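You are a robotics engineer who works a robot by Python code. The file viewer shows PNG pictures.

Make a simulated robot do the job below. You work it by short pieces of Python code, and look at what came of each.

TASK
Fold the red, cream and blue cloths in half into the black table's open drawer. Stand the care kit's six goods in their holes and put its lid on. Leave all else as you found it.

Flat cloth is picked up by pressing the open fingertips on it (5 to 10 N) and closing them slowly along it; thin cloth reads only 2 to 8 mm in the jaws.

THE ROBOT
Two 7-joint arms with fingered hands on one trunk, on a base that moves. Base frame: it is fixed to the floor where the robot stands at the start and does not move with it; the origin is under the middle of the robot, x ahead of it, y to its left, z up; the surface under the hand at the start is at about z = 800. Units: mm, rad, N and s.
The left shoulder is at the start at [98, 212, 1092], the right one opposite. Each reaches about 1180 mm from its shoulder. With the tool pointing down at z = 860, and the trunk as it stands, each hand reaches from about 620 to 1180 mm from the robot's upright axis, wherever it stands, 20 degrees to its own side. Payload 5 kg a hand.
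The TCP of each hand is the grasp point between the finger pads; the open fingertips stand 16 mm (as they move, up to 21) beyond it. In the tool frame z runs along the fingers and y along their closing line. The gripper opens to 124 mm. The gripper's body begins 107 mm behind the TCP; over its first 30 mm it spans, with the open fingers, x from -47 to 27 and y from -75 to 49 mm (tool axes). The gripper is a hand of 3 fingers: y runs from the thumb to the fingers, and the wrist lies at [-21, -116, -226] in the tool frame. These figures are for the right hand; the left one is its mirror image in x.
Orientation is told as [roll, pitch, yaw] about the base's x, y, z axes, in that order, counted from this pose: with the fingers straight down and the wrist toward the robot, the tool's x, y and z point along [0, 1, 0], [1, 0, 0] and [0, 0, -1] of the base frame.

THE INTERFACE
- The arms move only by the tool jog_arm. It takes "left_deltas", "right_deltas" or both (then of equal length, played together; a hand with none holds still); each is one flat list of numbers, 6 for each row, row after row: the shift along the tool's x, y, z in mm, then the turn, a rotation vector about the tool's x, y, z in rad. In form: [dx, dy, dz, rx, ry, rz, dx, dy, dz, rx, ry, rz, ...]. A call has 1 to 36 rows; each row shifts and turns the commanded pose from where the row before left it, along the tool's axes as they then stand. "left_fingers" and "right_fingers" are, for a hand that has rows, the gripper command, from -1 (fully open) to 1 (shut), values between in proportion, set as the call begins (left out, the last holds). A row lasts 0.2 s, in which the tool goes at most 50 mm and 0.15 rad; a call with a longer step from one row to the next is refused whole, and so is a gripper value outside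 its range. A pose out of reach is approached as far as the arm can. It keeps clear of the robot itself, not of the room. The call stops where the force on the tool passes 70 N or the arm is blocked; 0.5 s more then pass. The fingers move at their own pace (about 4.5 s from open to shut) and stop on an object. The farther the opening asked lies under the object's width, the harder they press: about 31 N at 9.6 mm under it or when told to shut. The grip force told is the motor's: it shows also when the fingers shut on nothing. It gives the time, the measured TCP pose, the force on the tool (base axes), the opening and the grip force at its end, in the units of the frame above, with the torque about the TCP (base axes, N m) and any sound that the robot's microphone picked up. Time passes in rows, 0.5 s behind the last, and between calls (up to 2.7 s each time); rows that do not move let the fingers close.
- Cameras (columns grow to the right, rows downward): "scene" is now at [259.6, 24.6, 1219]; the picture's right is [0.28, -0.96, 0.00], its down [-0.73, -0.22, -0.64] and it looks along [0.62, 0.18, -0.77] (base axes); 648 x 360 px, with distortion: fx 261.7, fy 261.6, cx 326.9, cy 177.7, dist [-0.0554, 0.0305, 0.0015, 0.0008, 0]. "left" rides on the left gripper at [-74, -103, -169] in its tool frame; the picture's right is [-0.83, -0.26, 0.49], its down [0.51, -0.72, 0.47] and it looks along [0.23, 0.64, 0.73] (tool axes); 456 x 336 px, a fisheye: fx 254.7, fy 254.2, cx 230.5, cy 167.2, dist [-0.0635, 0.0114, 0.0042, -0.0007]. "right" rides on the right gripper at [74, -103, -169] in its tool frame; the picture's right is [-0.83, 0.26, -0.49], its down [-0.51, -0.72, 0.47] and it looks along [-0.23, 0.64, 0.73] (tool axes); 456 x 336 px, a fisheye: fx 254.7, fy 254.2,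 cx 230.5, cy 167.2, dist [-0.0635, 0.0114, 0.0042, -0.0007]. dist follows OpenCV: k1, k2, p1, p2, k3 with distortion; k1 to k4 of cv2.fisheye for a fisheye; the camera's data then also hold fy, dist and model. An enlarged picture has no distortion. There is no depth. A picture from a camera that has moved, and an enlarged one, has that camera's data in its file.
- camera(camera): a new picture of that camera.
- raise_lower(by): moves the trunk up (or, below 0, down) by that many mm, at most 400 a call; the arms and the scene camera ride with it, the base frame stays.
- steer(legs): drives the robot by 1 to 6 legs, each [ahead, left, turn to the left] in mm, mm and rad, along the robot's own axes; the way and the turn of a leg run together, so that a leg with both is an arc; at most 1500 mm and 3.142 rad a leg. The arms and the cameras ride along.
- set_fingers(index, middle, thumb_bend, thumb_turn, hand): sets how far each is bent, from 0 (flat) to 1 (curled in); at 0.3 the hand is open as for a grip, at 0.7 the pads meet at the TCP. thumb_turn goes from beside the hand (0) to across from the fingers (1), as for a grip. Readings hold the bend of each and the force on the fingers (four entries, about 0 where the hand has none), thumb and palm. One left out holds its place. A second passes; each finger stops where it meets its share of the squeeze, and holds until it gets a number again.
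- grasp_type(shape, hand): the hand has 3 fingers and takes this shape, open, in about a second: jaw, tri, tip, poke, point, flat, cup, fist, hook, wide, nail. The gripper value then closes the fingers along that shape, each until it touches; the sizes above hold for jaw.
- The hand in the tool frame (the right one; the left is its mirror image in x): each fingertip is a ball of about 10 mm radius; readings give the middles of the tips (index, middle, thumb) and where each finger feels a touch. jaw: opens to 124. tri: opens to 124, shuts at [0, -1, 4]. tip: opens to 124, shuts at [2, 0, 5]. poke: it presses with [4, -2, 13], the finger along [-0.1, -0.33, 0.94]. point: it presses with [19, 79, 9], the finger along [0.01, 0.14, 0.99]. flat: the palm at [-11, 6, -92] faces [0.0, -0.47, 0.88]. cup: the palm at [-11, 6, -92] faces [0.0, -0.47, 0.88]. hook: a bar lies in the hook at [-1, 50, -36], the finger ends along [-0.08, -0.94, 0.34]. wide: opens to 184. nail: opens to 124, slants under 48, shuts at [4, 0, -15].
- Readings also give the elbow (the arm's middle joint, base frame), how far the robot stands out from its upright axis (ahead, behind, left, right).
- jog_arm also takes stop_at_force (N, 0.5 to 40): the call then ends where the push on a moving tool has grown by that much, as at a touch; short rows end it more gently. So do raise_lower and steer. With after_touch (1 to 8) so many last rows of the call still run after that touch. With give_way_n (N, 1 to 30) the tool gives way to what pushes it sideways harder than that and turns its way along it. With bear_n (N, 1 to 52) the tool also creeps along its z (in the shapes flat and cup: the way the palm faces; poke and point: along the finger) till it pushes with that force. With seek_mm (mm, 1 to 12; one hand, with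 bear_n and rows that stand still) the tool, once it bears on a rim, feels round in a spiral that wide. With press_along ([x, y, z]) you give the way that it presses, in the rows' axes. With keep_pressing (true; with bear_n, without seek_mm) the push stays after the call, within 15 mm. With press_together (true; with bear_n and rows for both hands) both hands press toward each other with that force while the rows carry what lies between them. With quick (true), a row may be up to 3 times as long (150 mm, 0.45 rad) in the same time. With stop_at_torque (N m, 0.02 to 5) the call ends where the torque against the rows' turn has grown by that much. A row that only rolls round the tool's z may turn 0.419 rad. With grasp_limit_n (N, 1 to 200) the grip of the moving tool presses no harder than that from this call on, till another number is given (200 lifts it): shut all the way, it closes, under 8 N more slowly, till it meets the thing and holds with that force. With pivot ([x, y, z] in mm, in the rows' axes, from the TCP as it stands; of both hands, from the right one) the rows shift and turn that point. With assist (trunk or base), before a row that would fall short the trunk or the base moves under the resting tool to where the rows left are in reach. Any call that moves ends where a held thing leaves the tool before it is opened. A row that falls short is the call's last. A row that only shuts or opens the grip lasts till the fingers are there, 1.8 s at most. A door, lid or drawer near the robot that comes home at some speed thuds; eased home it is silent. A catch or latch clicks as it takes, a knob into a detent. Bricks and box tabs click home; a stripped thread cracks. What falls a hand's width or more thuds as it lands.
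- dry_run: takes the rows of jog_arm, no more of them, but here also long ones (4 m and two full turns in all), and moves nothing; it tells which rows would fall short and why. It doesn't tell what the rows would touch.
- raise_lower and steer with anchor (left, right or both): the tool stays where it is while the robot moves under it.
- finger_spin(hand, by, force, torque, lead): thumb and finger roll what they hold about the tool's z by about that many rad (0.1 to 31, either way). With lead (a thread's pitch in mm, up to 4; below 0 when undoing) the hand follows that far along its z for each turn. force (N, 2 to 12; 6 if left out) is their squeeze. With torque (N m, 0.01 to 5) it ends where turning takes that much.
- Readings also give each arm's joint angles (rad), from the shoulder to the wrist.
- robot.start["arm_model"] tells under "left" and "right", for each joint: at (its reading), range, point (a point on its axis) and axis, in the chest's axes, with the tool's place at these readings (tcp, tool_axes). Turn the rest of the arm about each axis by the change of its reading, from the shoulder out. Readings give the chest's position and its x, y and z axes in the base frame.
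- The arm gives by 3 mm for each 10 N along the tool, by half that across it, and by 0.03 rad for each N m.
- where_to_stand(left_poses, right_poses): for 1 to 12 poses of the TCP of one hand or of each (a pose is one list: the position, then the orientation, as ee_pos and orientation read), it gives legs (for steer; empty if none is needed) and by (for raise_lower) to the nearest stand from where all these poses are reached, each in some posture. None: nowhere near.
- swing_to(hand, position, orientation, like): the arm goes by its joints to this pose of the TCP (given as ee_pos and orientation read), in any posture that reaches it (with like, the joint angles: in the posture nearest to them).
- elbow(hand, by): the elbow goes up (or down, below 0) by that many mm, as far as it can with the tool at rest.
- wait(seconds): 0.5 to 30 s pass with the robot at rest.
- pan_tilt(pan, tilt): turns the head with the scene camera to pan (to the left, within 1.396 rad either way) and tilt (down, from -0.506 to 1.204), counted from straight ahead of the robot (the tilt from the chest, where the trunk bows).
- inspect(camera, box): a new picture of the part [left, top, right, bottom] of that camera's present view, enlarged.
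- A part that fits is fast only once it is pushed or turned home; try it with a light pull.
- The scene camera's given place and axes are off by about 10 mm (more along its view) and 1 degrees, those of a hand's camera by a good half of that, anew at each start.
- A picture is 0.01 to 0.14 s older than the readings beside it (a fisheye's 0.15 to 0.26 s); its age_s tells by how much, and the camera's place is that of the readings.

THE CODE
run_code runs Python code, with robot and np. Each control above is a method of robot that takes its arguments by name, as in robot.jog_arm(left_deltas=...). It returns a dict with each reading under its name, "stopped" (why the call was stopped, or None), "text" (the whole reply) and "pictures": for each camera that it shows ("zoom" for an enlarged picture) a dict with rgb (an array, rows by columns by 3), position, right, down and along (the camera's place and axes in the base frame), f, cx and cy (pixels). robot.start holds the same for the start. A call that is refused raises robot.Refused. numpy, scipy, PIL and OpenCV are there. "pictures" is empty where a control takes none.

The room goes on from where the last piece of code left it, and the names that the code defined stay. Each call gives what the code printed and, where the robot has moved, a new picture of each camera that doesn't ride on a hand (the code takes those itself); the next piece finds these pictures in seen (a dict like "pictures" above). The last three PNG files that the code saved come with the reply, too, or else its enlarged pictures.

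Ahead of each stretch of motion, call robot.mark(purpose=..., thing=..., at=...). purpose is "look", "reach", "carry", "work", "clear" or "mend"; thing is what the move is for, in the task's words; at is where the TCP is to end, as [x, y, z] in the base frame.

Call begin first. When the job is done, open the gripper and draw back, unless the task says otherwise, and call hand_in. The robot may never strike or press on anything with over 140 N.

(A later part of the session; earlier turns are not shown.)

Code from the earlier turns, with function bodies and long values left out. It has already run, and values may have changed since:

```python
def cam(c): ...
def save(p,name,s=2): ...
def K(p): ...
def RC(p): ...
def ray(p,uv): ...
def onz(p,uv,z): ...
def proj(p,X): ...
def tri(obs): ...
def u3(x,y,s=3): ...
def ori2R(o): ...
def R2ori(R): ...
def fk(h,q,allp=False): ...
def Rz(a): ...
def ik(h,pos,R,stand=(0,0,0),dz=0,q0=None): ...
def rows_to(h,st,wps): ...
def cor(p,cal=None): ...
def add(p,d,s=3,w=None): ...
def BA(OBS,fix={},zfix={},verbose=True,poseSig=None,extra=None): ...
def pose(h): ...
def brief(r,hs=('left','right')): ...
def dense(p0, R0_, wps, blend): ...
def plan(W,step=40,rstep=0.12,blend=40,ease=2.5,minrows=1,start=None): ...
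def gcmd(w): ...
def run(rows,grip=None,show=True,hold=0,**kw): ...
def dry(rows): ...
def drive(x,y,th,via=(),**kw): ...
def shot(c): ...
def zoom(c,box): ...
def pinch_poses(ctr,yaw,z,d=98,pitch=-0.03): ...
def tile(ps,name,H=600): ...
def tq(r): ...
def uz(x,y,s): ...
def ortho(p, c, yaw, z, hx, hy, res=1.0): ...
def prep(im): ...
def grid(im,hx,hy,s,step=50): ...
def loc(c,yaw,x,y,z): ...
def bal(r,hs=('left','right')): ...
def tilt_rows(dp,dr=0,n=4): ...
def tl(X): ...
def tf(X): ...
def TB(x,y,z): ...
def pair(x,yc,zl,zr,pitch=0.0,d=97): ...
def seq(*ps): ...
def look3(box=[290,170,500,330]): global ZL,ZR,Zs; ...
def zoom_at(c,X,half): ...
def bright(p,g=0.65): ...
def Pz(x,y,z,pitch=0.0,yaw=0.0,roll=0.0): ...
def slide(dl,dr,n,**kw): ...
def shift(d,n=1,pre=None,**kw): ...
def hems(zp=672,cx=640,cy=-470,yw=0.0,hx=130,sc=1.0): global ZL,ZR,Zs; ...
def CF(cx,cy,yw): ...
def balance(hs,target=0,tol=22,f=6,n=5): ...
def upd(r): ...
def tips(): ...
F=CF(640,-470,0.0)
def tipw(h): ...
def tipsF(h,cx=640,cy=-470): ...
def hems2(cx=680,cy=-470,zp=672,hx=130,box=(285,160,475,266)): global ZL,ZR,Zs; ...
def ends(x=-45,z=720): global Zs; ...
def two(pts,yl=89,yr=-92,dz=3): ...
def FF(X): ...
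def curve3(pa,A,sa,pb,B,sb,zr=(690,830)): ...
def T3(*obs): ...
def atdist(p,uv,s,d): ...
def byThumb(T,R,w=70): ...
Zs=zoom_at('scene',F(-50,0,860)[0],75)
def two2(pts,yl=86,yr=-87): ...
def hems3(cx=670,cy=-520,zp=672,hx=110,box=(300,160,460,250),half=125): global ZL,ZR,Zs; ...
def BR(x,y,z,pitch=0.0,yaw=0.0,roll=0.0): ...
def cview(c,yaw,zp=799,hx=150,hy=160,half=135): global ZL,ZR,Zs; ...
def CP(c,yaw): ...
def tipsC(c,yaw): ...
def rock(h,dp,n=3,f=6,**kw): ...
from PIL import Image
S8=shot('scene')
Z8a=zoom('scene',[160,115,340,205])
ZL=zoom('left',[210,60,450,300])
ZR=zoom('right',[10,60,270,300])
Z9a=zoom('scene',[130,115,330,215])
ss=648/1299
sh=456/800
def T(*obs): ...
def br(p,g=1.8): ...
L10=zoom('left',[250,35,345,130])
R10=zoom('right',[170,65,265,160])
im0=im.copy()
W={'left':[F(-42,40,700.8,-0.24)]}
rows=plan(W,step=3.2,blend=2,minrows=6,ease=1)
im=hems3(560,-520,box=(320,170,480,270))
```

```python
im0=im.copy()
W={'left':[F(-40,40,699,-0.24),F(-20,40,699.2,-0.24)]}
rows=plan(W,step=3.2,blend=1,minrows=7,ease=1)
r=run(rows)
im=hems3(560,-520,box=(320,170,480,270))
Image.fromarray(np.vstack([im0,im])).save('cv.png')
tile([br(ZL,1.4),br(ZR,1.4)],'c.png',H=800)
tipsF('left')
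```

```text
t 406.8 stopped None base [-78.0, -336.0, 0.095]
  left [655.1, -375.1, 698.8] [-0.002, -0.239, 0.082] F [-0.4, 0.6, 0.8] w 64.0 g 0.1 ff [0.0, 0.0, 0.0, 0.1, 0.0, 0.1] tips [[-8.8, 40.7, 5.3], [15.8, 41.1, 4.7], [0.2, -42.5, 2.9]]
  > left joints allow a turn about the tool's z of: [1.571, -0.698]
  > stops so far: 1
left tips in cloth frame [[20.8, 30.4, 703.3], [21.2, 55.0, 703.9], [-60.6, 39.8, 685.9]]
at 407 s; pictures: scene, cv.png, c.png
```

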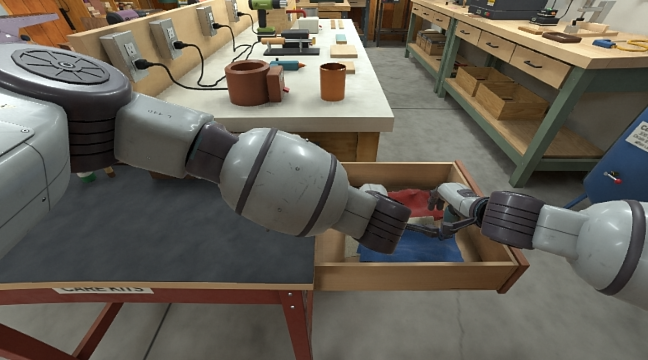

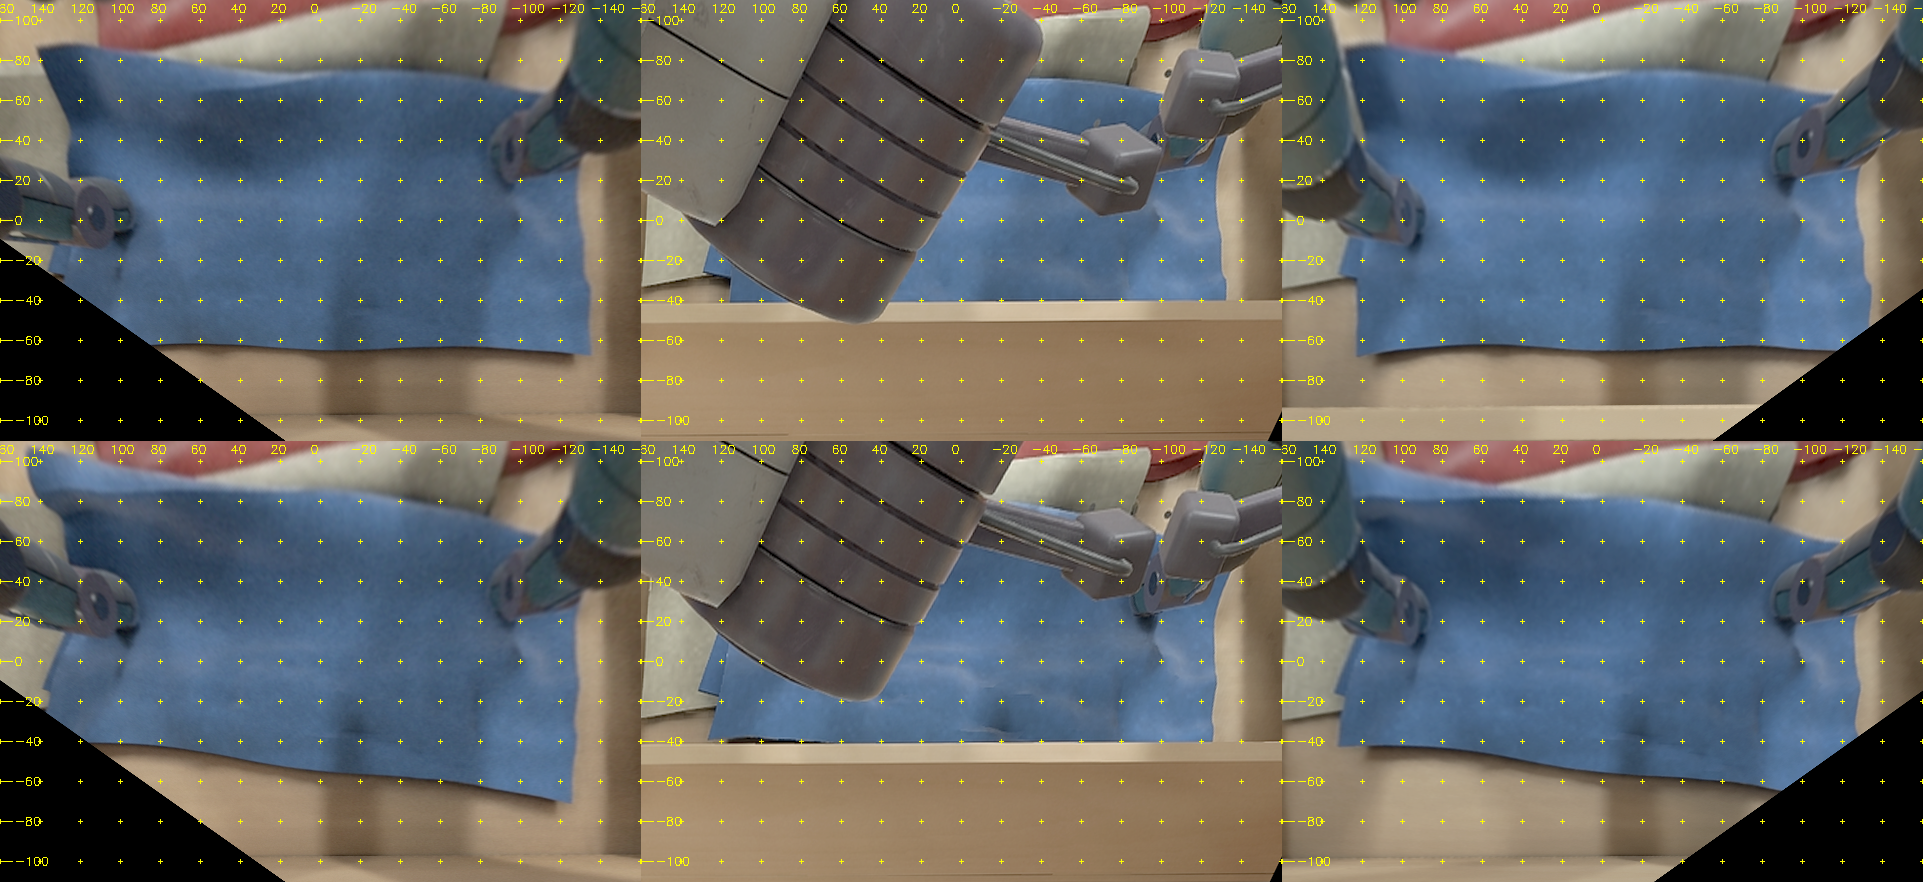

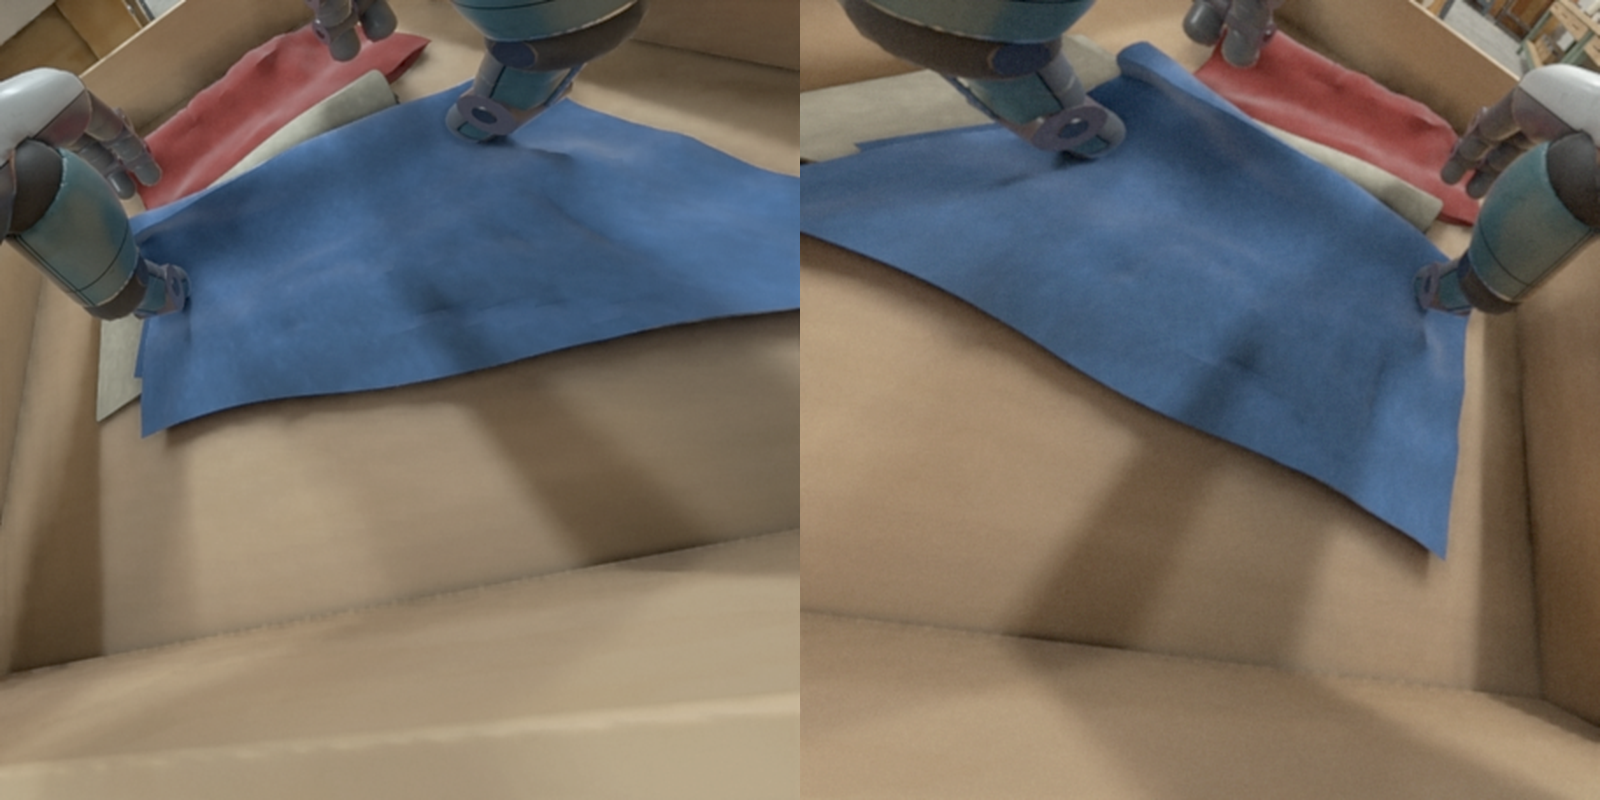

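```python
W={'left':[F(-9,40,699.6,-0.24)]}
r=run(plan(W,step=3.2,blend=1,minrows=4,ease=1),show=False)
W={'left':[F(-4,40,735,-0.22),F(0,70,850,-0.05)],'right':[F(-10,-142,737,-0.22),F(0,-120,853,-0.05)]}
rows=plan(W,step=20,blend=25)
robot.mark(purpose="clear",thing="blue cloth",at=[float(v) for v in W['left'][-1][0]])
r=run(rows,grip={'left':gcmd(72),'right':gcmd(62)})
im=hems3(620,-510,hx=150,box=(320,165,480,270),half=150)
Image.fromarray(im).save('cv.png')
tile([br(ZL,1.4),br(ZR,1.4)],'c.png',H=800); tile([br(Zs,1.4)],'b.png',H=720)
```

```text
t 410.8 stopped None base [-78.0, -336.0, 0.095]
  left [671.7, -343.6, 850.6] [0.002, -0.049, 0.084] F [0.2, 0.5, 0.6] w 69.9 g 0.2 ff [0.0, 0.1, 0.1, 0.0, 0.0, 0.0] tips [[-9.2, 45.8, 5.6], [15.7, 45.0, 3.6], [-0.4, -47.1, 2.8]]
  right [688.8, -531.6, 853.0] [0.0, -0.047, 0.082] F [0.1, -0.3, -0.5] w 62.2 g 0.0 ff [0.1, 0.0, 0.1, 0.0, 0.0, 0.1] tips [[9.6, 39.1, 5.0], [-16.7, 40.8, 4.9], [0.0, -42.1, 4.3]]
  > left joints allow a turn about the tool's z of: [4.189, -1.745]
  > right joints allow a turn about the tool's z of: [1.92, -3.84]
  > stops so far: 1
at 411 s; pictures: scene, cv.png, c.png, b.png
```

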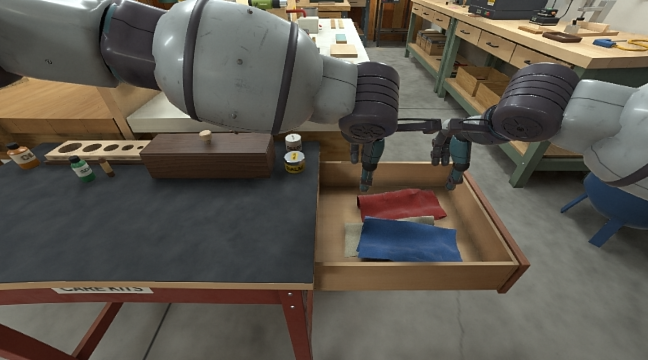

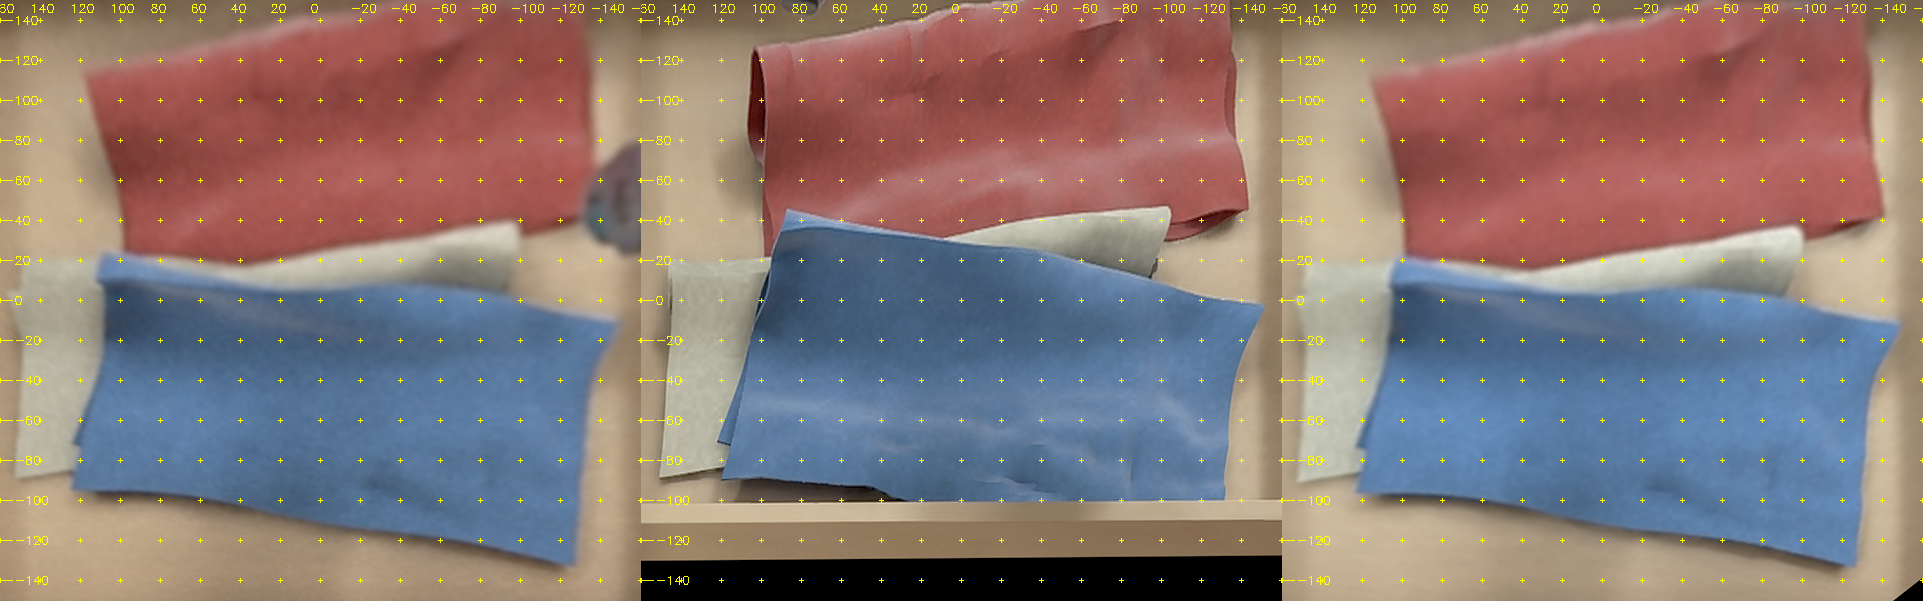

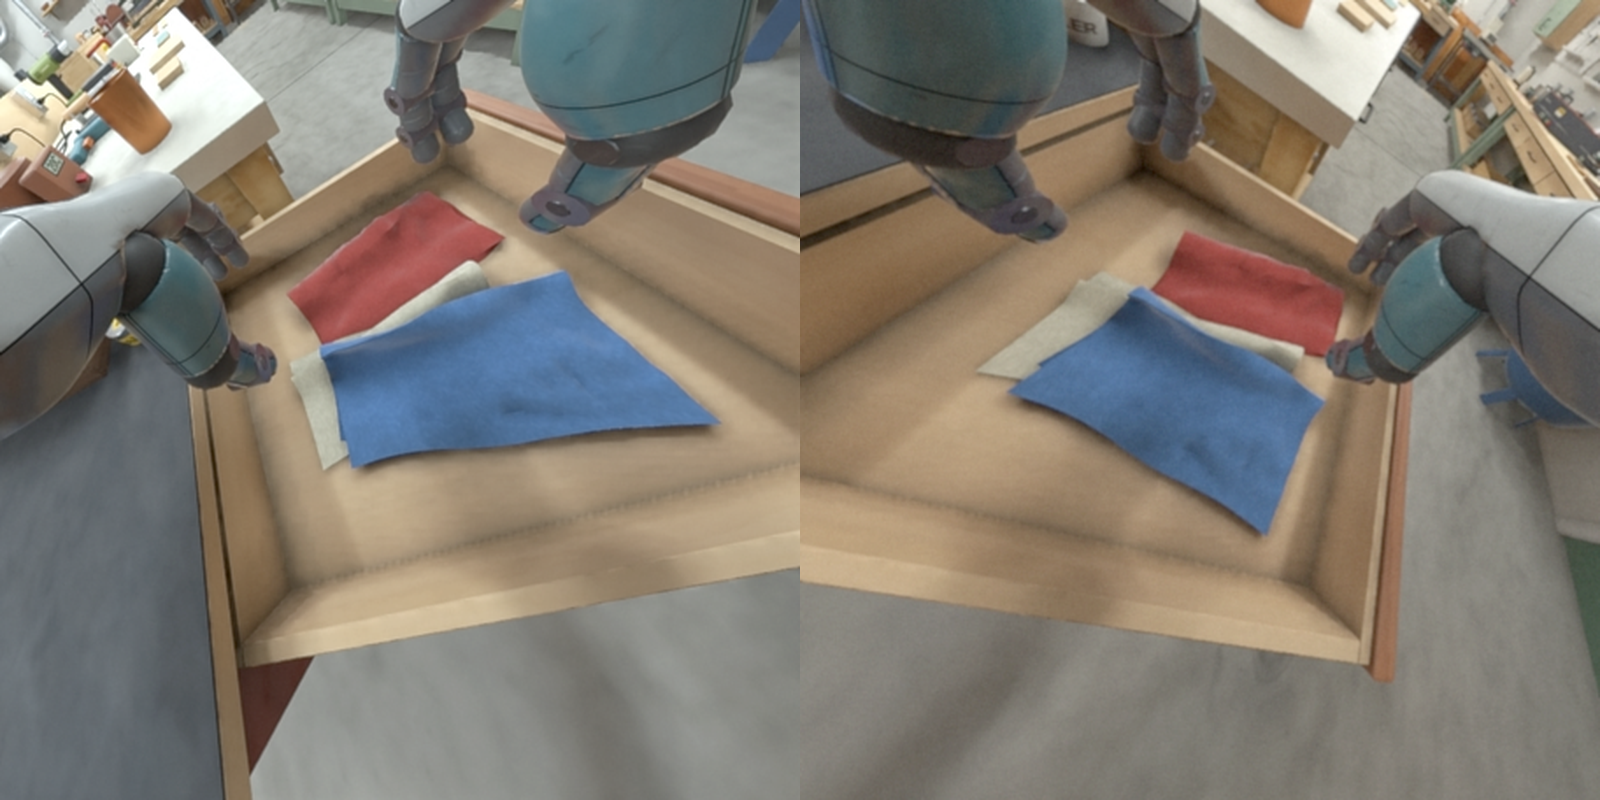

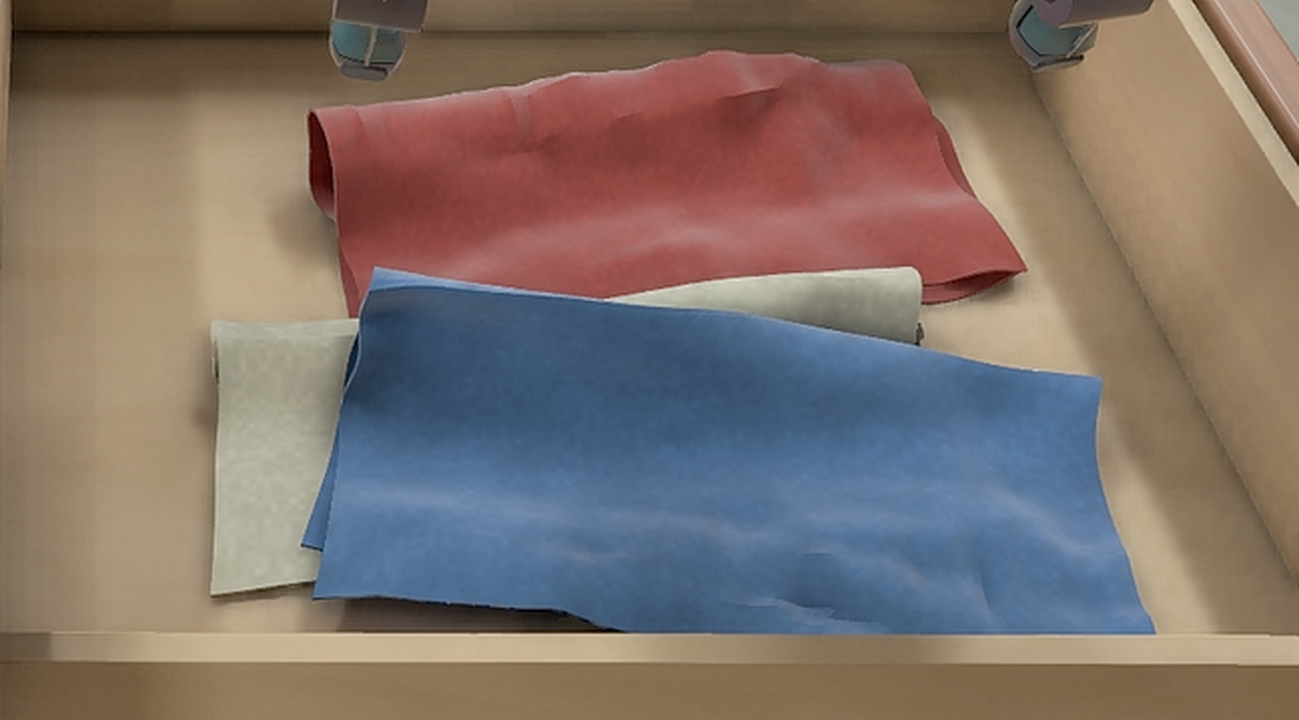

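```python
print('blue fold L',T((Zs,(375,267),ss),(ZL,(321,346),sh),(ZR,(337,286),sh)))
print('blue fold L2',T((Zs,(367,292),ss),(ZL,(322,358),sh),(ZR,(328,296),sh)))
print('blue fold R',T((Zs,(1102,378),ss),(ZL,(565,272),sh),(ZR,(522,401),sh)))
print('blue NL',T((Zs,(314,599),ss),(ZL,(351,467),sh),(ZR,(207,393),sh)))
print('cream R',T((Zs,(915,268),ss),(ZL,(472,261),sh),(ZR,(503,348),sh)))
print('red L',T((Zs,(309,109),ss),(ZL,(288,292),sh),(ZR,(382,232),sh)))
print('red NR',T((Zs,(1027,270),ss),(ZL,(503,238),sh),(ZR,(536,356),sh)))
Z11=zoom('scene',[255,125,335,185]); tile([Z11],'a.png',H=900); print(Z11['rgb'].shape, L10['rgb'].shape)
```

```text
blue fold L (array([ 626.6, -415.6,  714.9]), array([0.5, 2.2, 2.1]))
blue fold L2 (array([ 616.1, -412.7,  712.8]), array([1.1, 1.1, 0.9]))
blue fold R (array([ 603.1, -649.6,  688.8]), array([1.7, 1.1, 1.6]))
blue NL (array([ 524.3, -389.4,  680.4]), array([0.2, 0.7, 0.5]))
cream R (array([ 648.5, -602.4,  691.5]), array([1.4, 2.1, 2.2]))
red L (array([ 712.8, -402.7,  702.4]), array([1.5, 2.2, 1.6]))
red NR (array([ 665.2, -653.9,  671.2]), array([0.6, 4.8, 4.4]))
(359, 648, 3) (456, 456, 3)
at 411 s; pictures: a.png
```

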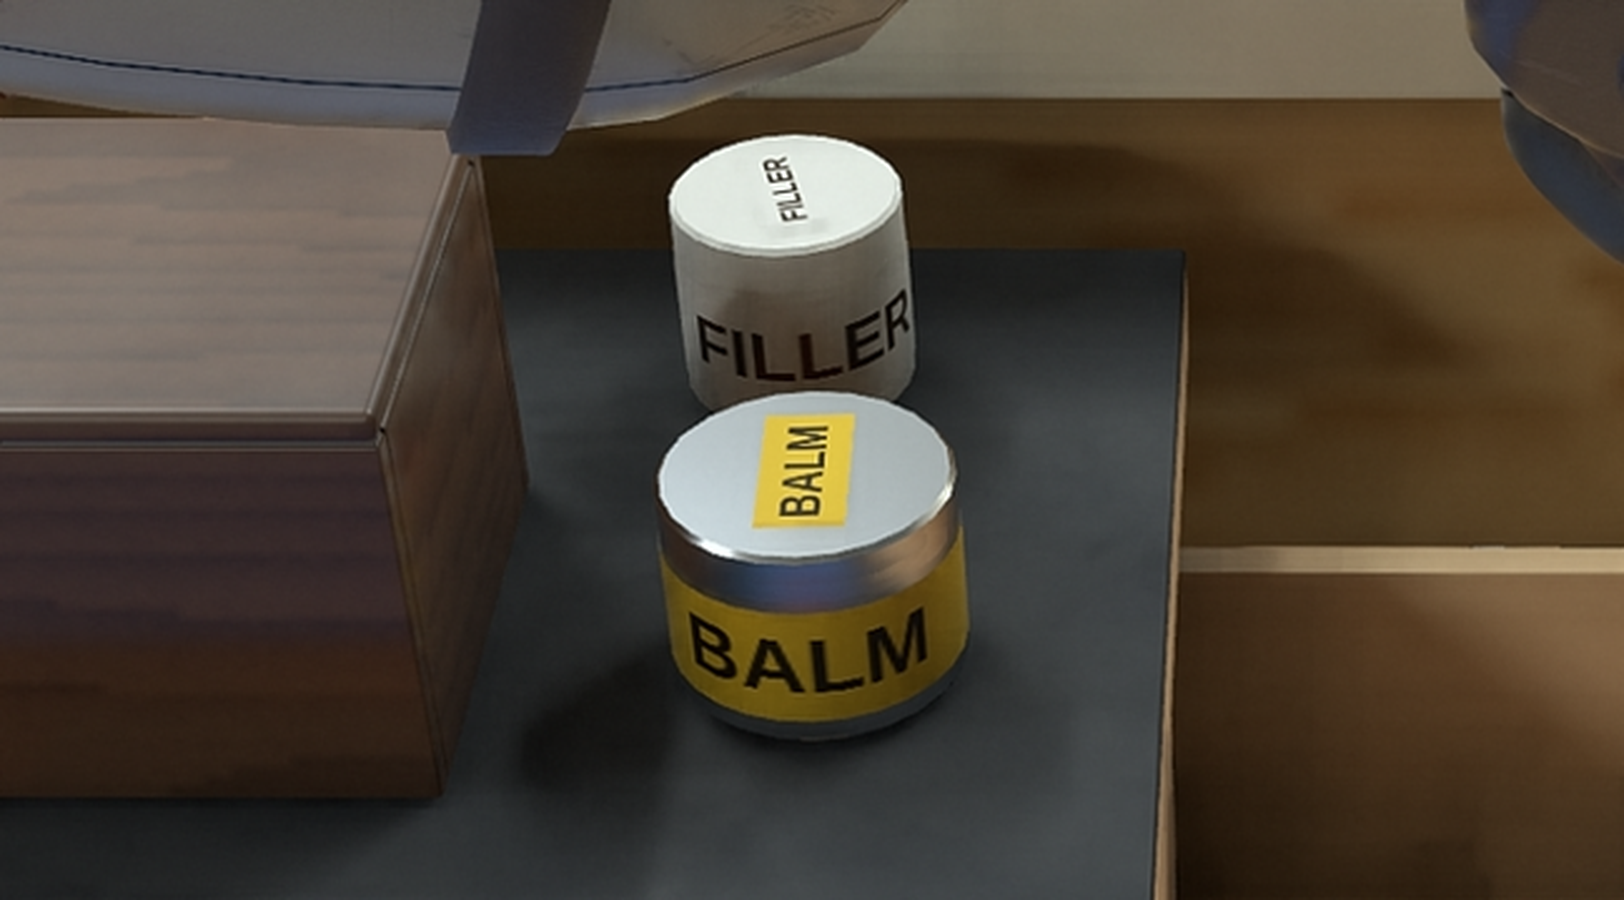

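```python
import cv2
from scipy.optimize import least_squares
from scipy.ndimage import map_coordinates, gaussian_filter
from PIL import ImageDraw
def pj(p,X):
    X=np.atleast_2d(np.asarray(X,float))
    try:
        u=np.asarray(proj(p,X)); 
        if u.shape==(len(X),2): return u
    except Exception as e: pass
    return np.array([np.ravel(proj(p,x)) for x in X])
def circ(c,r,n=72,a0=0,a1=2*np.pi):
    a=np.linspace(a0,a1,n,endpoint=False); return np.c_[c[0]+r*np.cos(a),c[1]+r*np.sin(a),np.full(n,c[2])]
def edgepts(p,c,r,w=3.0,n=72,mask=None):
    img=gaussian_filter(p['rgb'].astype(float),(0.8,0.8,0))
    ds=np.linspace(-w,w,int(w*10)+1); a=np.linspace(0,2*np.pi,n,endpoint=False); out=[]
    for t in a:
        if mask is not None and not mask(t): continue
        X=np.c_[c[0]+(r+ds)*np.cos(t),c[1]+(r+ds)*np.sin(t),np.full(len(ds),c[2])]
        uv=pj(p,X)
        if uv.min()<1 or uv[:,0].max()>img.shape[1]-2 or uv[:,1].max()>img.shape[0]-2: continue
        v=np.stack([map_coordinates(img[...,k],[uv[:,1],uv[:,0]],order=1) for k in range(3)],1)
        g=np.linalg.norm(np.gradient(v,axis=0),axis=1); i=np.argmax(g)
        if 0<i<len(ds)-1 and g[i]>0.6: out.append(uv[i])
    return np.array(out)
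def fit1(p,c,r,w=4,fixr=False,it=3,mask=None):
    c=np.array(c,float)
    for k in range(it):
        E=edgepts(p,c,r,w if k==0 else max(1.5,w/2**k),mask=mask)
        P=np.array([onz(p,tuple(e),c[2]) for e in E])[:,:2]
        f=(lambda q: np.hypot(P[:,0]-q[0],P[:,1]-q[1])-(r if fixr else q[2]))
        s=least_squares(f,[c[0],c[1],r],loss='cauchy',f_scale=0.3); c[:2]=s.x[:2]
        if not fixr: r=s.x[2]
    res=np.abs(f(s.x)); return c,r,float(np.mean(res<0.5)),E
def ov(p,curves,H=700,g=1.3,pts=None):
    a=np.clip(255*(p['rgb']/255.)**(1/g),0,255).astype(np.uint8); s=H/a.shape[0]
    I=Image.fromarray(a).resize((int(a.shape[1]*s),H),Image.LANCZOS); d=ImageDraw.Draw(I)
    cols=['red','lime','cyan','yellow','magenta','orange']
    for j,C in enumerate(curves):
        for u in (pj(p,C)+0.5)*s: d.ellipse([u[0]-1.2,u[1]-1.2,u[0]+1.2,u[1]+1.2],fill=cols[j%6])
    return np.array(I)
def sv(ims,name): Image.fromarray(np.hstack(ims)).save(name)
def centre3(pics,cs):
    return tri([(p,tuple(pj(p,c)[0])) for p,c in zip(pics,cs)])
pics=[cor(L10),cor(R10),cor(Z11)]
G_={}
for name,c0,r0 in [('balm',(737,-167,837),25),('filler',(826,-145.5,838),21)]:
    cs=[]
    for p in pics:
        c,r,q,E=fit1(p,c0,r0,w=6); cs.append(c); print(name,np.round(c,1),round(r,1),round(q,2))
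    X,res=centre3(pics,cs); print('  ->',np.round(X,1),res,np.round(tf(X),1)); G_[name]=(X,r)
sv([ov(p,[circ(*G_['balm']),circ(*G_['filler']),circ((*G_['balm'][0][:2],796),G_['balm'][1]),circ((*G_['filler'][0][:2],796),G_['filler'][1])],H=600) for p in pics],'a.png')
```

```text
balm [ 734.9 -165.9  837. ] 24.7 1.0
balm [ 737.8 -169.5  837. ] 24.9 0.97
balm [ 735.1 -168.8  837. ] 24.8 0.95
  -> [ 739.4 -168.1  833.9] [1.7 1.9 0.3] [ 722.  -231.7  833.9]
filler [ 822.7 -144.5  838. ] 21.7 0.94
filler [ 826.5 -148.5  838. ] 22.0 0.97
filler [ 823.6 -147.9  838. ] 21.9 0.97
  -> [ 829.6 -146.8  834.2] [2.  2.2 0.4] [ 813.7 -218.3  834.2]
at 411 s; pictures: none, as the robot has not moved
```

```python
sv([ov(p,[circ(*G_['balm']),circ(*G_['filler']),circ((*G_['balm'][0][:2],796),G_['balm'][1]),circ((*G_['filler'][0][:2],796),G_['filler'][1])],H=500) for p in pics],'a.png')
# lid right end, table corner
s9=648/1299
print('lid FR top',T((L10,(42,438),.5),(R10,(416,93),.5),(Z9a,(931,161),s9)))
print('lid NR top',T((L10,(247,712),.5),(R10,(203,430),.5),(Z9a,(891,288),s9),(Z11,(372,414),648/1624)))
print('table FR',T((L10,(444,197),.5),(R10,(842,456),.5),(Z11,(1186,252),648/1624)))
# white bench edge: lower and upper lines in Z9a, cut with planes
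for z in (868,872,876): print(z,[np.round(tf(onz(cor(Z9a),(u*s9,v*s9),z))) for u,v in [(100,58),(1200,57)]])
def line_fit(p1,a,b,p2,c,d):
    def pl(p,a,b):
        o=np.array(p['position'],float); A=onz(p,a,700)-o; B=onz(p,b,700)-o; n=np.cross(A,B); return n/np.linalg.norm(n),o
    n1,o1=pl(cor(p1),a,b); n2,o2=pl(cor(p2),c,d); return n1,o1,n2,o2
n1,o1,n2,o2=line_fit(Z9a,(100*s9,58*s9),(1200*s9,57*s9),L10,(0,152*.5),(205*.5,0))
for y in (-200,-100):
    print('upper',np.round(tf(np.linalg.solve(np.array([n1,n2,[0,1,0]]),[n1@o1,n2@o2,y]))))
n1,o1,n2,o2=line_fit(Z9a,(100*s9,151*s9),(1200*s9,150*s9),L10,(0,373*.5),(500*.5,0))
for y in (-200,-100):
    print('lower',np.round(tf(np.linalg.solve(np.array([n1,n2,[0,1,0]]),[n1@o1,n2@o2,y]))))
```

```text
lid FR top (array([ 778. , -169.7,  870. ]), array([1.7, 2. , 0.4]))
lid NR top (array([ 681.8, -170.6,  871.6]), array([2.1, 1.7, 0.5, 0.8]))
table FR (array([ 864.5, -292.4,  789.9]), array([2.3, 2.4, 0.4]))
868 [array([875., 237., 868.]), array([ 878., -277.,  868.])]
872 [array([867., 230., 872.]), array([ 870., -278.,  872.])]
876 [array([859., 224., 876.]), array([ 862., -278.,  876.])]
upper [ 835. -274.  890.]
upper [ 859. -175.  877.]
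lower [ 857. -276.  831.]
lower [ 857. -175.  831.]
at 411 s; pictures: a.png
```

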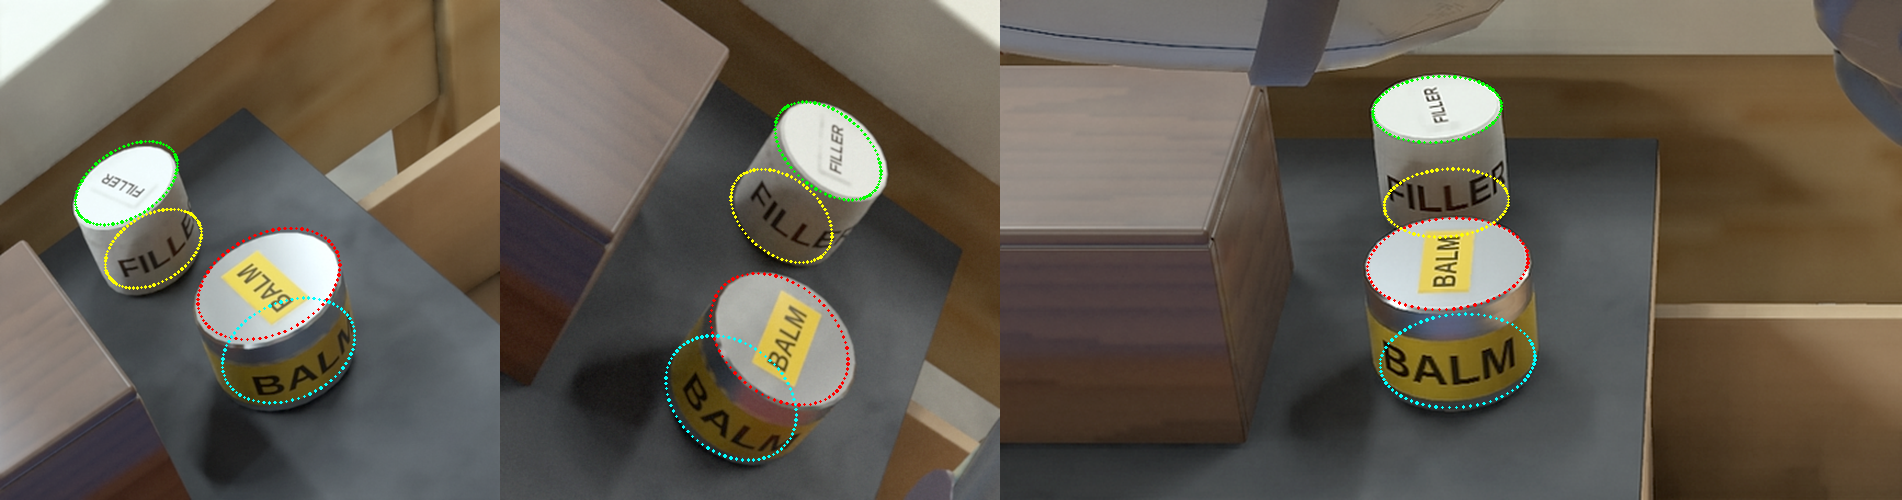

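```python
P8=cor(Z8a)
H0=[('h1',(743,492,823),28),('h2',(748,429,823),24),('h3',(754,373,823),20),('h4',(758,325,823),16.5),('h5',(761,288,823),9),('h6',(765,257,823),9)]
HH={}
for n,c0,r0 in H0:
    c,r,q,E=fit1(P8,c0,r0,w=5); HH[n]=(c,r); print(n,np.round(c,1),round(r,1),round(q,2),np.round(tf(c),1))
s8=648/1299
def oz(p,uv,z,s=s8): return np.round(tf(onz(p,(uv[0]*s,uv[1]*s),z)),1)
print('rack top',[oz(P8,uv,823) for uv in [(404,238),(1135,229),(338,351),(1134,340)]])
print('base bottom',[oz(P8,uv,796) for uv in [(335,422),(1152,408)]])
for z in (805,807,809): print('base top',z,[oz(P8,uv,z) for uv in [(327,399),(1155,385),(1153,254)]])
print('table far edge',[oz(P8,uv,796) for uv in [(300,256),(1170,242)]])
print('white bench corner',oz(P8,(838,67),876),oz(P8,(848,173),831))
for z in (860,870,880): print('wood bench',z,oz(P8,(738,70),z),oz(P8,(30,82),z))
# post edges cut with planes x'=const
for uv in [(738,5),(818,5),(775,228),(845,228)]:
    a=oz(P8,uv,900); b=oz(P8,uv,800); print(uv,[np.round(a+(b-a)*(x-a[0])/(b[0]-a[0])) for x in (850,865,880)])
for n,uv,z in [('oil',(171,272),864),('soap',(711,360),865),('cr1',(877,359),854)]: print(n,oz(P8,uv,z))
Image.fromarray(ov(P8,[circ(*HH[n]) for n in HH],H=800)).save('a.png')
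tile([S8],'b.png',H=900)
```

```text
h1 [742.  490.7 823. ] 26.9 0.92 [781.8 424.4 823. ]
h2 [747.7 427.3 823. ] 23.0 0.89 [782.  360.8 823. ]
h3 [752.6 372.  823. ] 19.0 0.92 [782.1 305.2 823. ]
h4 [757.1 324.  823. ] 15.6 0.94 [782.3 256.9 823. ]
h5 [760.3 286.5 823. ] 8.7 0.97 [782.4 219.3 823. ]
h6 [763. 256. 823.] 8.6 0.97 [782.3 188.7 823. ]
rack top [array([821.1, 463.3, 823. ]), array([820.9, 167.6, 823. ]), array([742. , 462.9, 823. ]), array([742.2, 167.2, 823. ])]
base bottom [array([734. , 469.4, 796. ]), array([735.6, 161. , 796. ])]
base top 805 [array([736.5, 470.5, 805. ]), array([738.1, 159.7, 805. ]), array([830.4, 160.6, 805. ])]
base top 807 [array([733.8, 469. , 807. ]), array([735.4, 159.6, 807. ]), array([827.2, 160.6, 807. ])]
base top 809 [array([731.1, 467.5, 809. ]), array([732.7, 159.6, 809. ]), array([824.1, 160.5, 809. ])]
table far edge [array([851.8, 524.4, 796. ]), array([854.1, 153.5, 796. ])]
white bench corner [861.6 286.7 876. ] [855.1 287.4 831. ]
wood bench 860 [892.  334.9 860. ] [888.4 629.8 860. ]
wood bench 870 [871.9 329.8 870. ] [868.5 616.5 870. ]
wood bench 880 [851.9 324.7 880. ] [848.6 603.1 880. ]
(738, 5) [array([850., 320., 908.]), array([865., 323., 902.]), array([880., 327., 895.])]
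(818, 5) [array([850., 289., 908.]), array([865., 292., 901.]), array([880., 295., 894.])]
(775, 228) [array([850., 320., 808.]), array([865., 324., 799.]), array([880., 328., 790.])]
(845, 228) [array([850., 291., 808.]), array([865., 294., 798.]), array([880., 297., 789.])]
oil [733.2 506.4 864. ]
soap [673.6 304.8 865. ]
cr1 [688.4 253.2 854. ]
at 411 s; pictures: a.png, b.png
```

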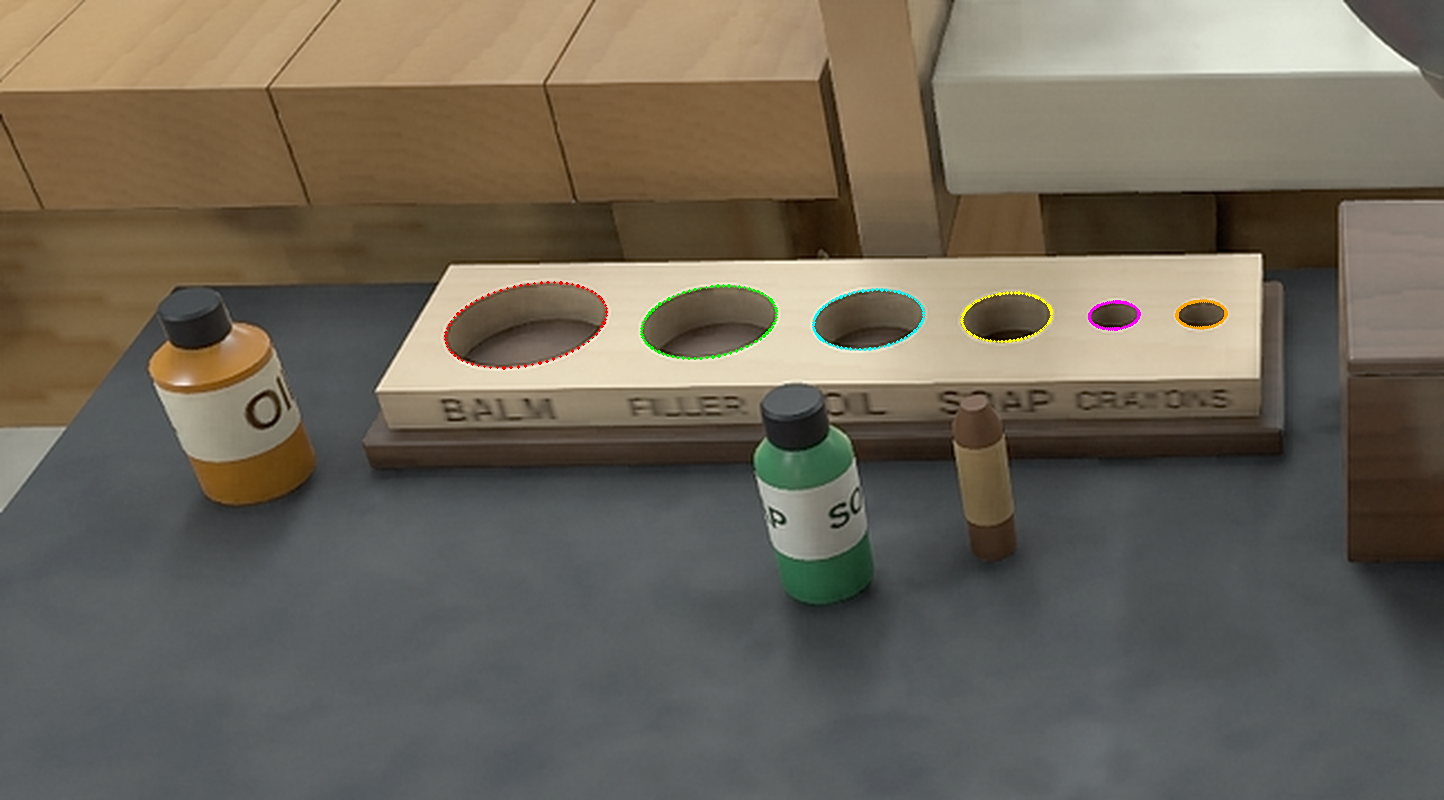

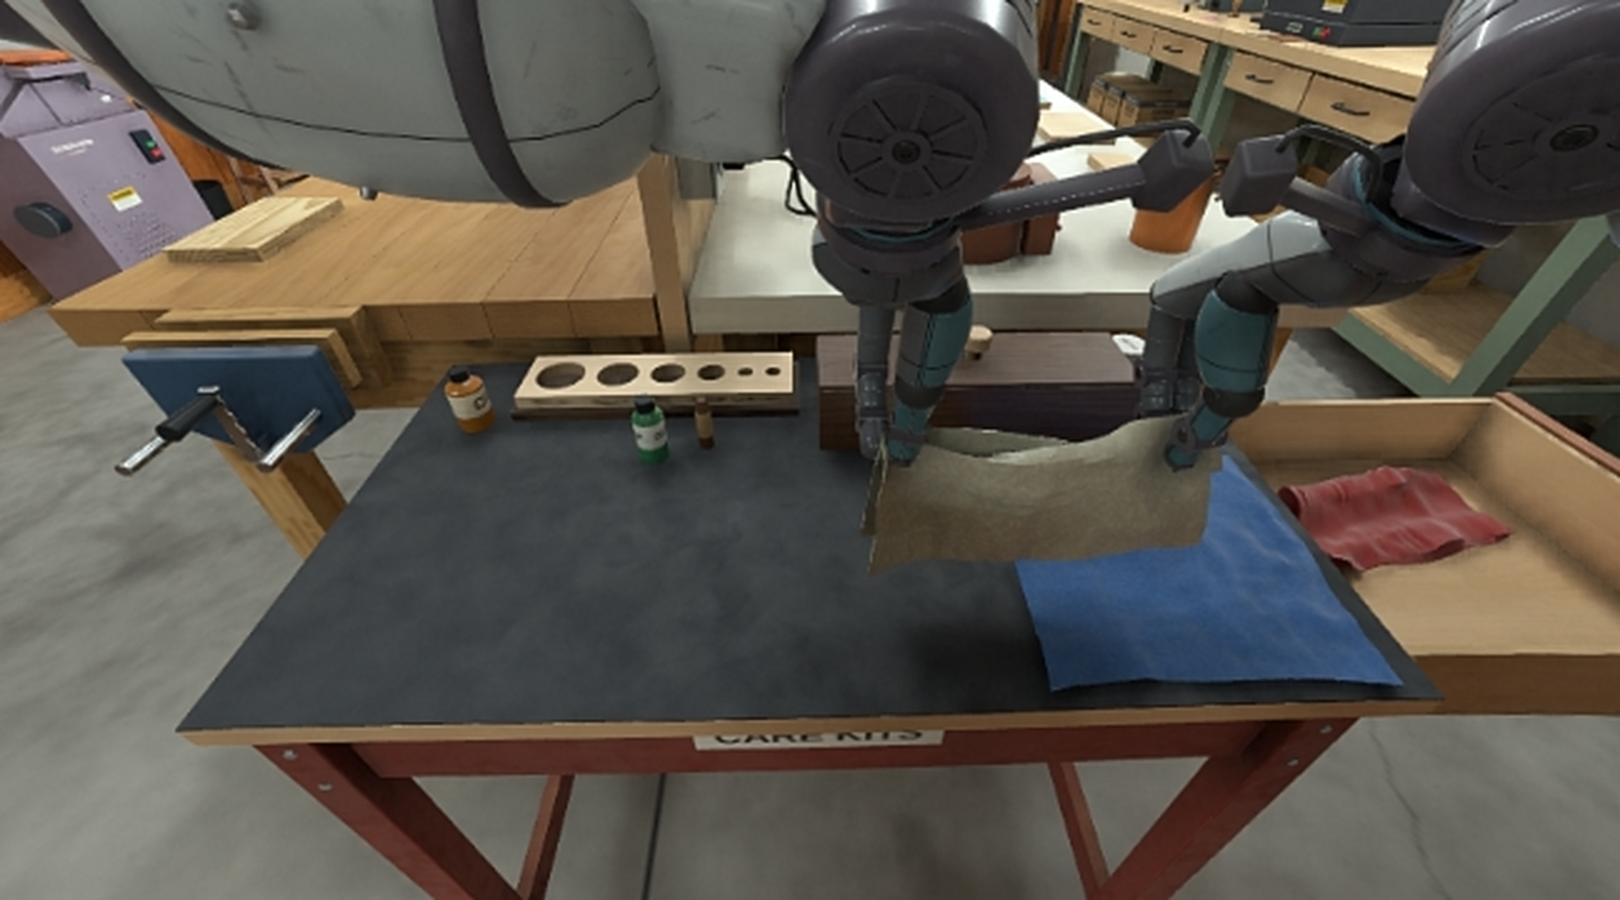

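```python
def P(x,y,z,yaw=0.0,pitch=0.0,roll=0.0): return F(x-640,y+470,z,pitch,yaw,roll)
print(tf(P(700,-200,900,0.5)[0]), np.round(P(700,-200,900,0.5)[1],2))
b=tf(np.array([736,-168,837.])); print(b)
W={'left':[P(670,-345,888),P(b[0],b[1]-3.5,885)],'right':[P(680,-540,895,0.25),P(750,-455,915,0.7)]}
rows=plan(W,step=26,blend=40); print(len(rows['left'])); dry(rows)
robot.mark(purpose="reach",thing="balm",at=[736,-171,831])
r=run(rows,grip={'left':gcmd(72),'right':gcmd(62)})
Lb=zoom_at('left',np.array([736,-168,830.]),55); Rb=zoom_at('right',np.array([780,-160,830.]),50); Sb=zoom('scene',[255,125,335,185])
for p in (Lb,Rb,Sb):
    c,rr,q,E=fit1(cor(p),(736,-168,837),25,w=5); print(np.round(tf(c),1),round(rr,1),q)
sv([ov(cor(p),[circ((736,-168,837),25),circ((736,-168,796),25.4),circ((824.5,-147,838),21.8)],H=500) for p in (Lb,Rb,Sb)],'a.png')
```

```text
[ 700. -200.  900.] [[-0.55  0.83  0.  ]
 [ 0.83  0.55  0.  ]
 [ 0.    0.   -1.  ]]
[ 718.62 -231.32  837.  ]
10
10 rows: every row is in reach
t 413.2 stopped None base [-78.0, -336.0, 0.095]
  left [736.3, -171.1, 885.6] [0.004, 0.0, 0.091] F [0.1, 0.1, 0.5] w 69.9 g 0.1 ff [0.0, 0.0, 0.0, 0.1, 0.0, 0.0] tips [[-9.2, 45.8, 5.6], [15.7, 45.0, 3.6], [-0.4, -47.1, 2.8]]
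  right [786.6, -387.5, 914.7] [0.002, 0.002, 0.787] F [-0.2, -0.1, -0.6] w 62.2 g 0.0 ff [0.0, 0.1, 0.0, 0.0, 0.0, 0.0] tips [[9.6, 39.1, 5.0], [-16.7, 40.8, 4.9], [0.0, -42.1, 4.3]]
  > left joints allow a turn about the tool's z of: [3.665, -2.443]
  > right joints allow a turn about the tool's z of: [3.142, -2.793]
  > stops so far: 1
[ 718.3 -231.5  837. ] 24.8 0.7647058823529411
[ 718.4 -231.6  837. ] 25.8 0.8688524590163934
[ 717.9 -232.1  837. ] 24.8 0.8679245283018868
at 413 s; pictures: scene, a.png
```

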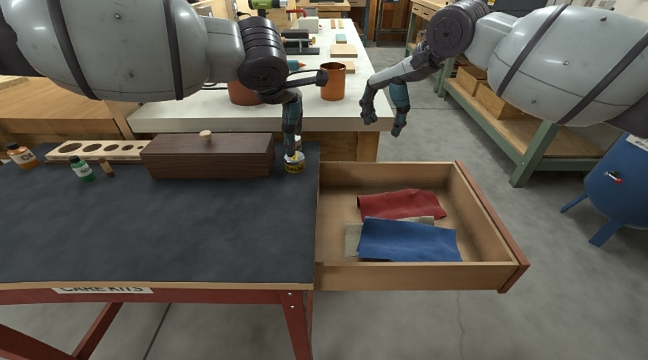

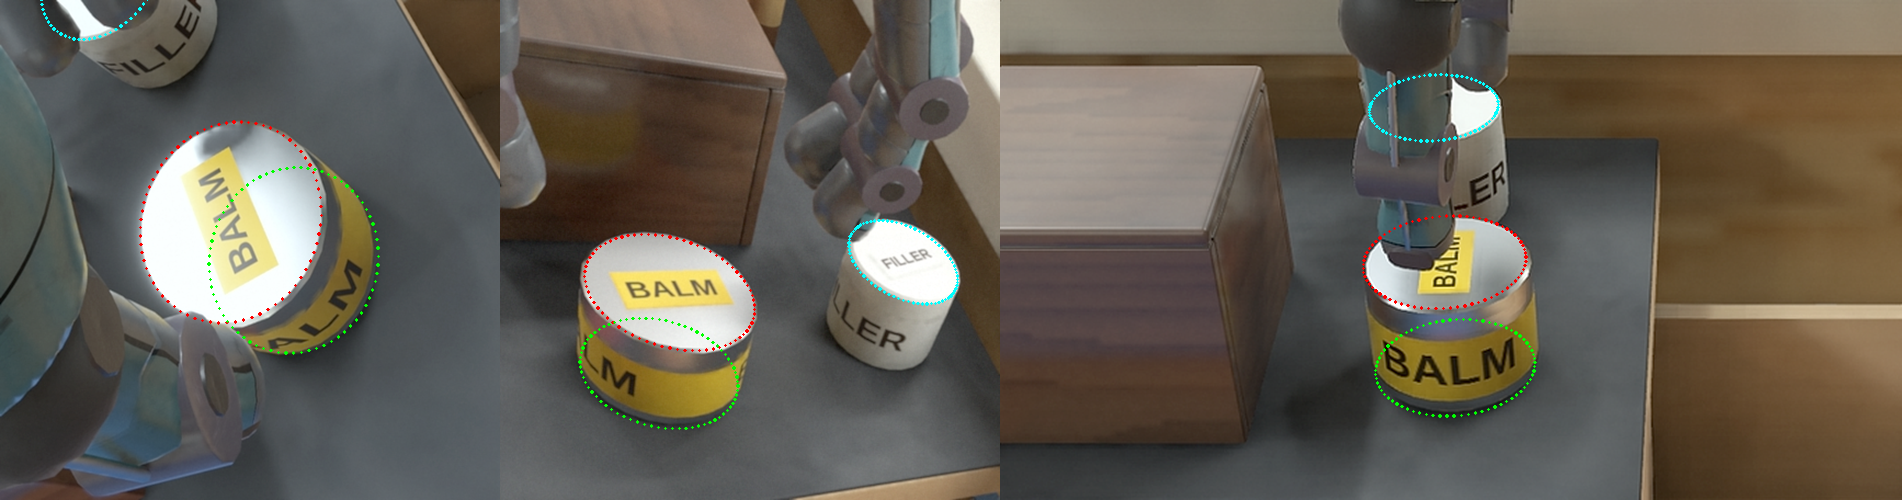

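```python
W={'left':[P(718.3,-235.1,831.5)]}
r=run(plan(W,step=14,minrows=4),show=False)
r=run({'left':np.zeros((5,6))},grip={'left':gcmd(38)},grasp_limit_n=15)
Lb=zoom_at('left',np.array([736,-168,820.]),60); Rb=zoom_at('right',np.array([745,-165,850.]),50); Sb=zoom('scene',[255,125,335,185])
for p in (Lb,Rb,Sb):
    c,rr,q,E=fit1(cor(p),(736,-168,837),25,w=5); print(np.round(tf(c),1),round(rr,1),q)
sv([ov(cor(p),[circ((736,-168,837),25),circ((736,-168,797),25.4)],H=500) for p in (Lb,Rb,Sb)],'a.png')
```

```text
t 416.7 stopped None base [-78.0, -336.0, 0.095]
  left [735.7, -172.2, 831.2] [-0.004, 0.0, 0.082] F [0.0, 0.2, 0.4] w 45.1 g 15.0 ff [9.1, 3.7, 0.0, 0.1, 13.4, 0.1] tips [[-8.0, 33.0, 5.0], [16.5, 31.9, 4.2], [-0.1, -32.7, 2.8]]
  > left joints allow a turn about the tool's z of: [3.665, -2.094]
  > stops so far: 1
[ 717.4 -234.2  837. ] 23.8 0.6538461538461539
[ 719.1 -231.8  837. ] 25.0 0.9344262295081968
[ 718.2 -231.8  837. ] 24.9 0.7450980392156863
at 417 s; pictures: scene, a.png
```

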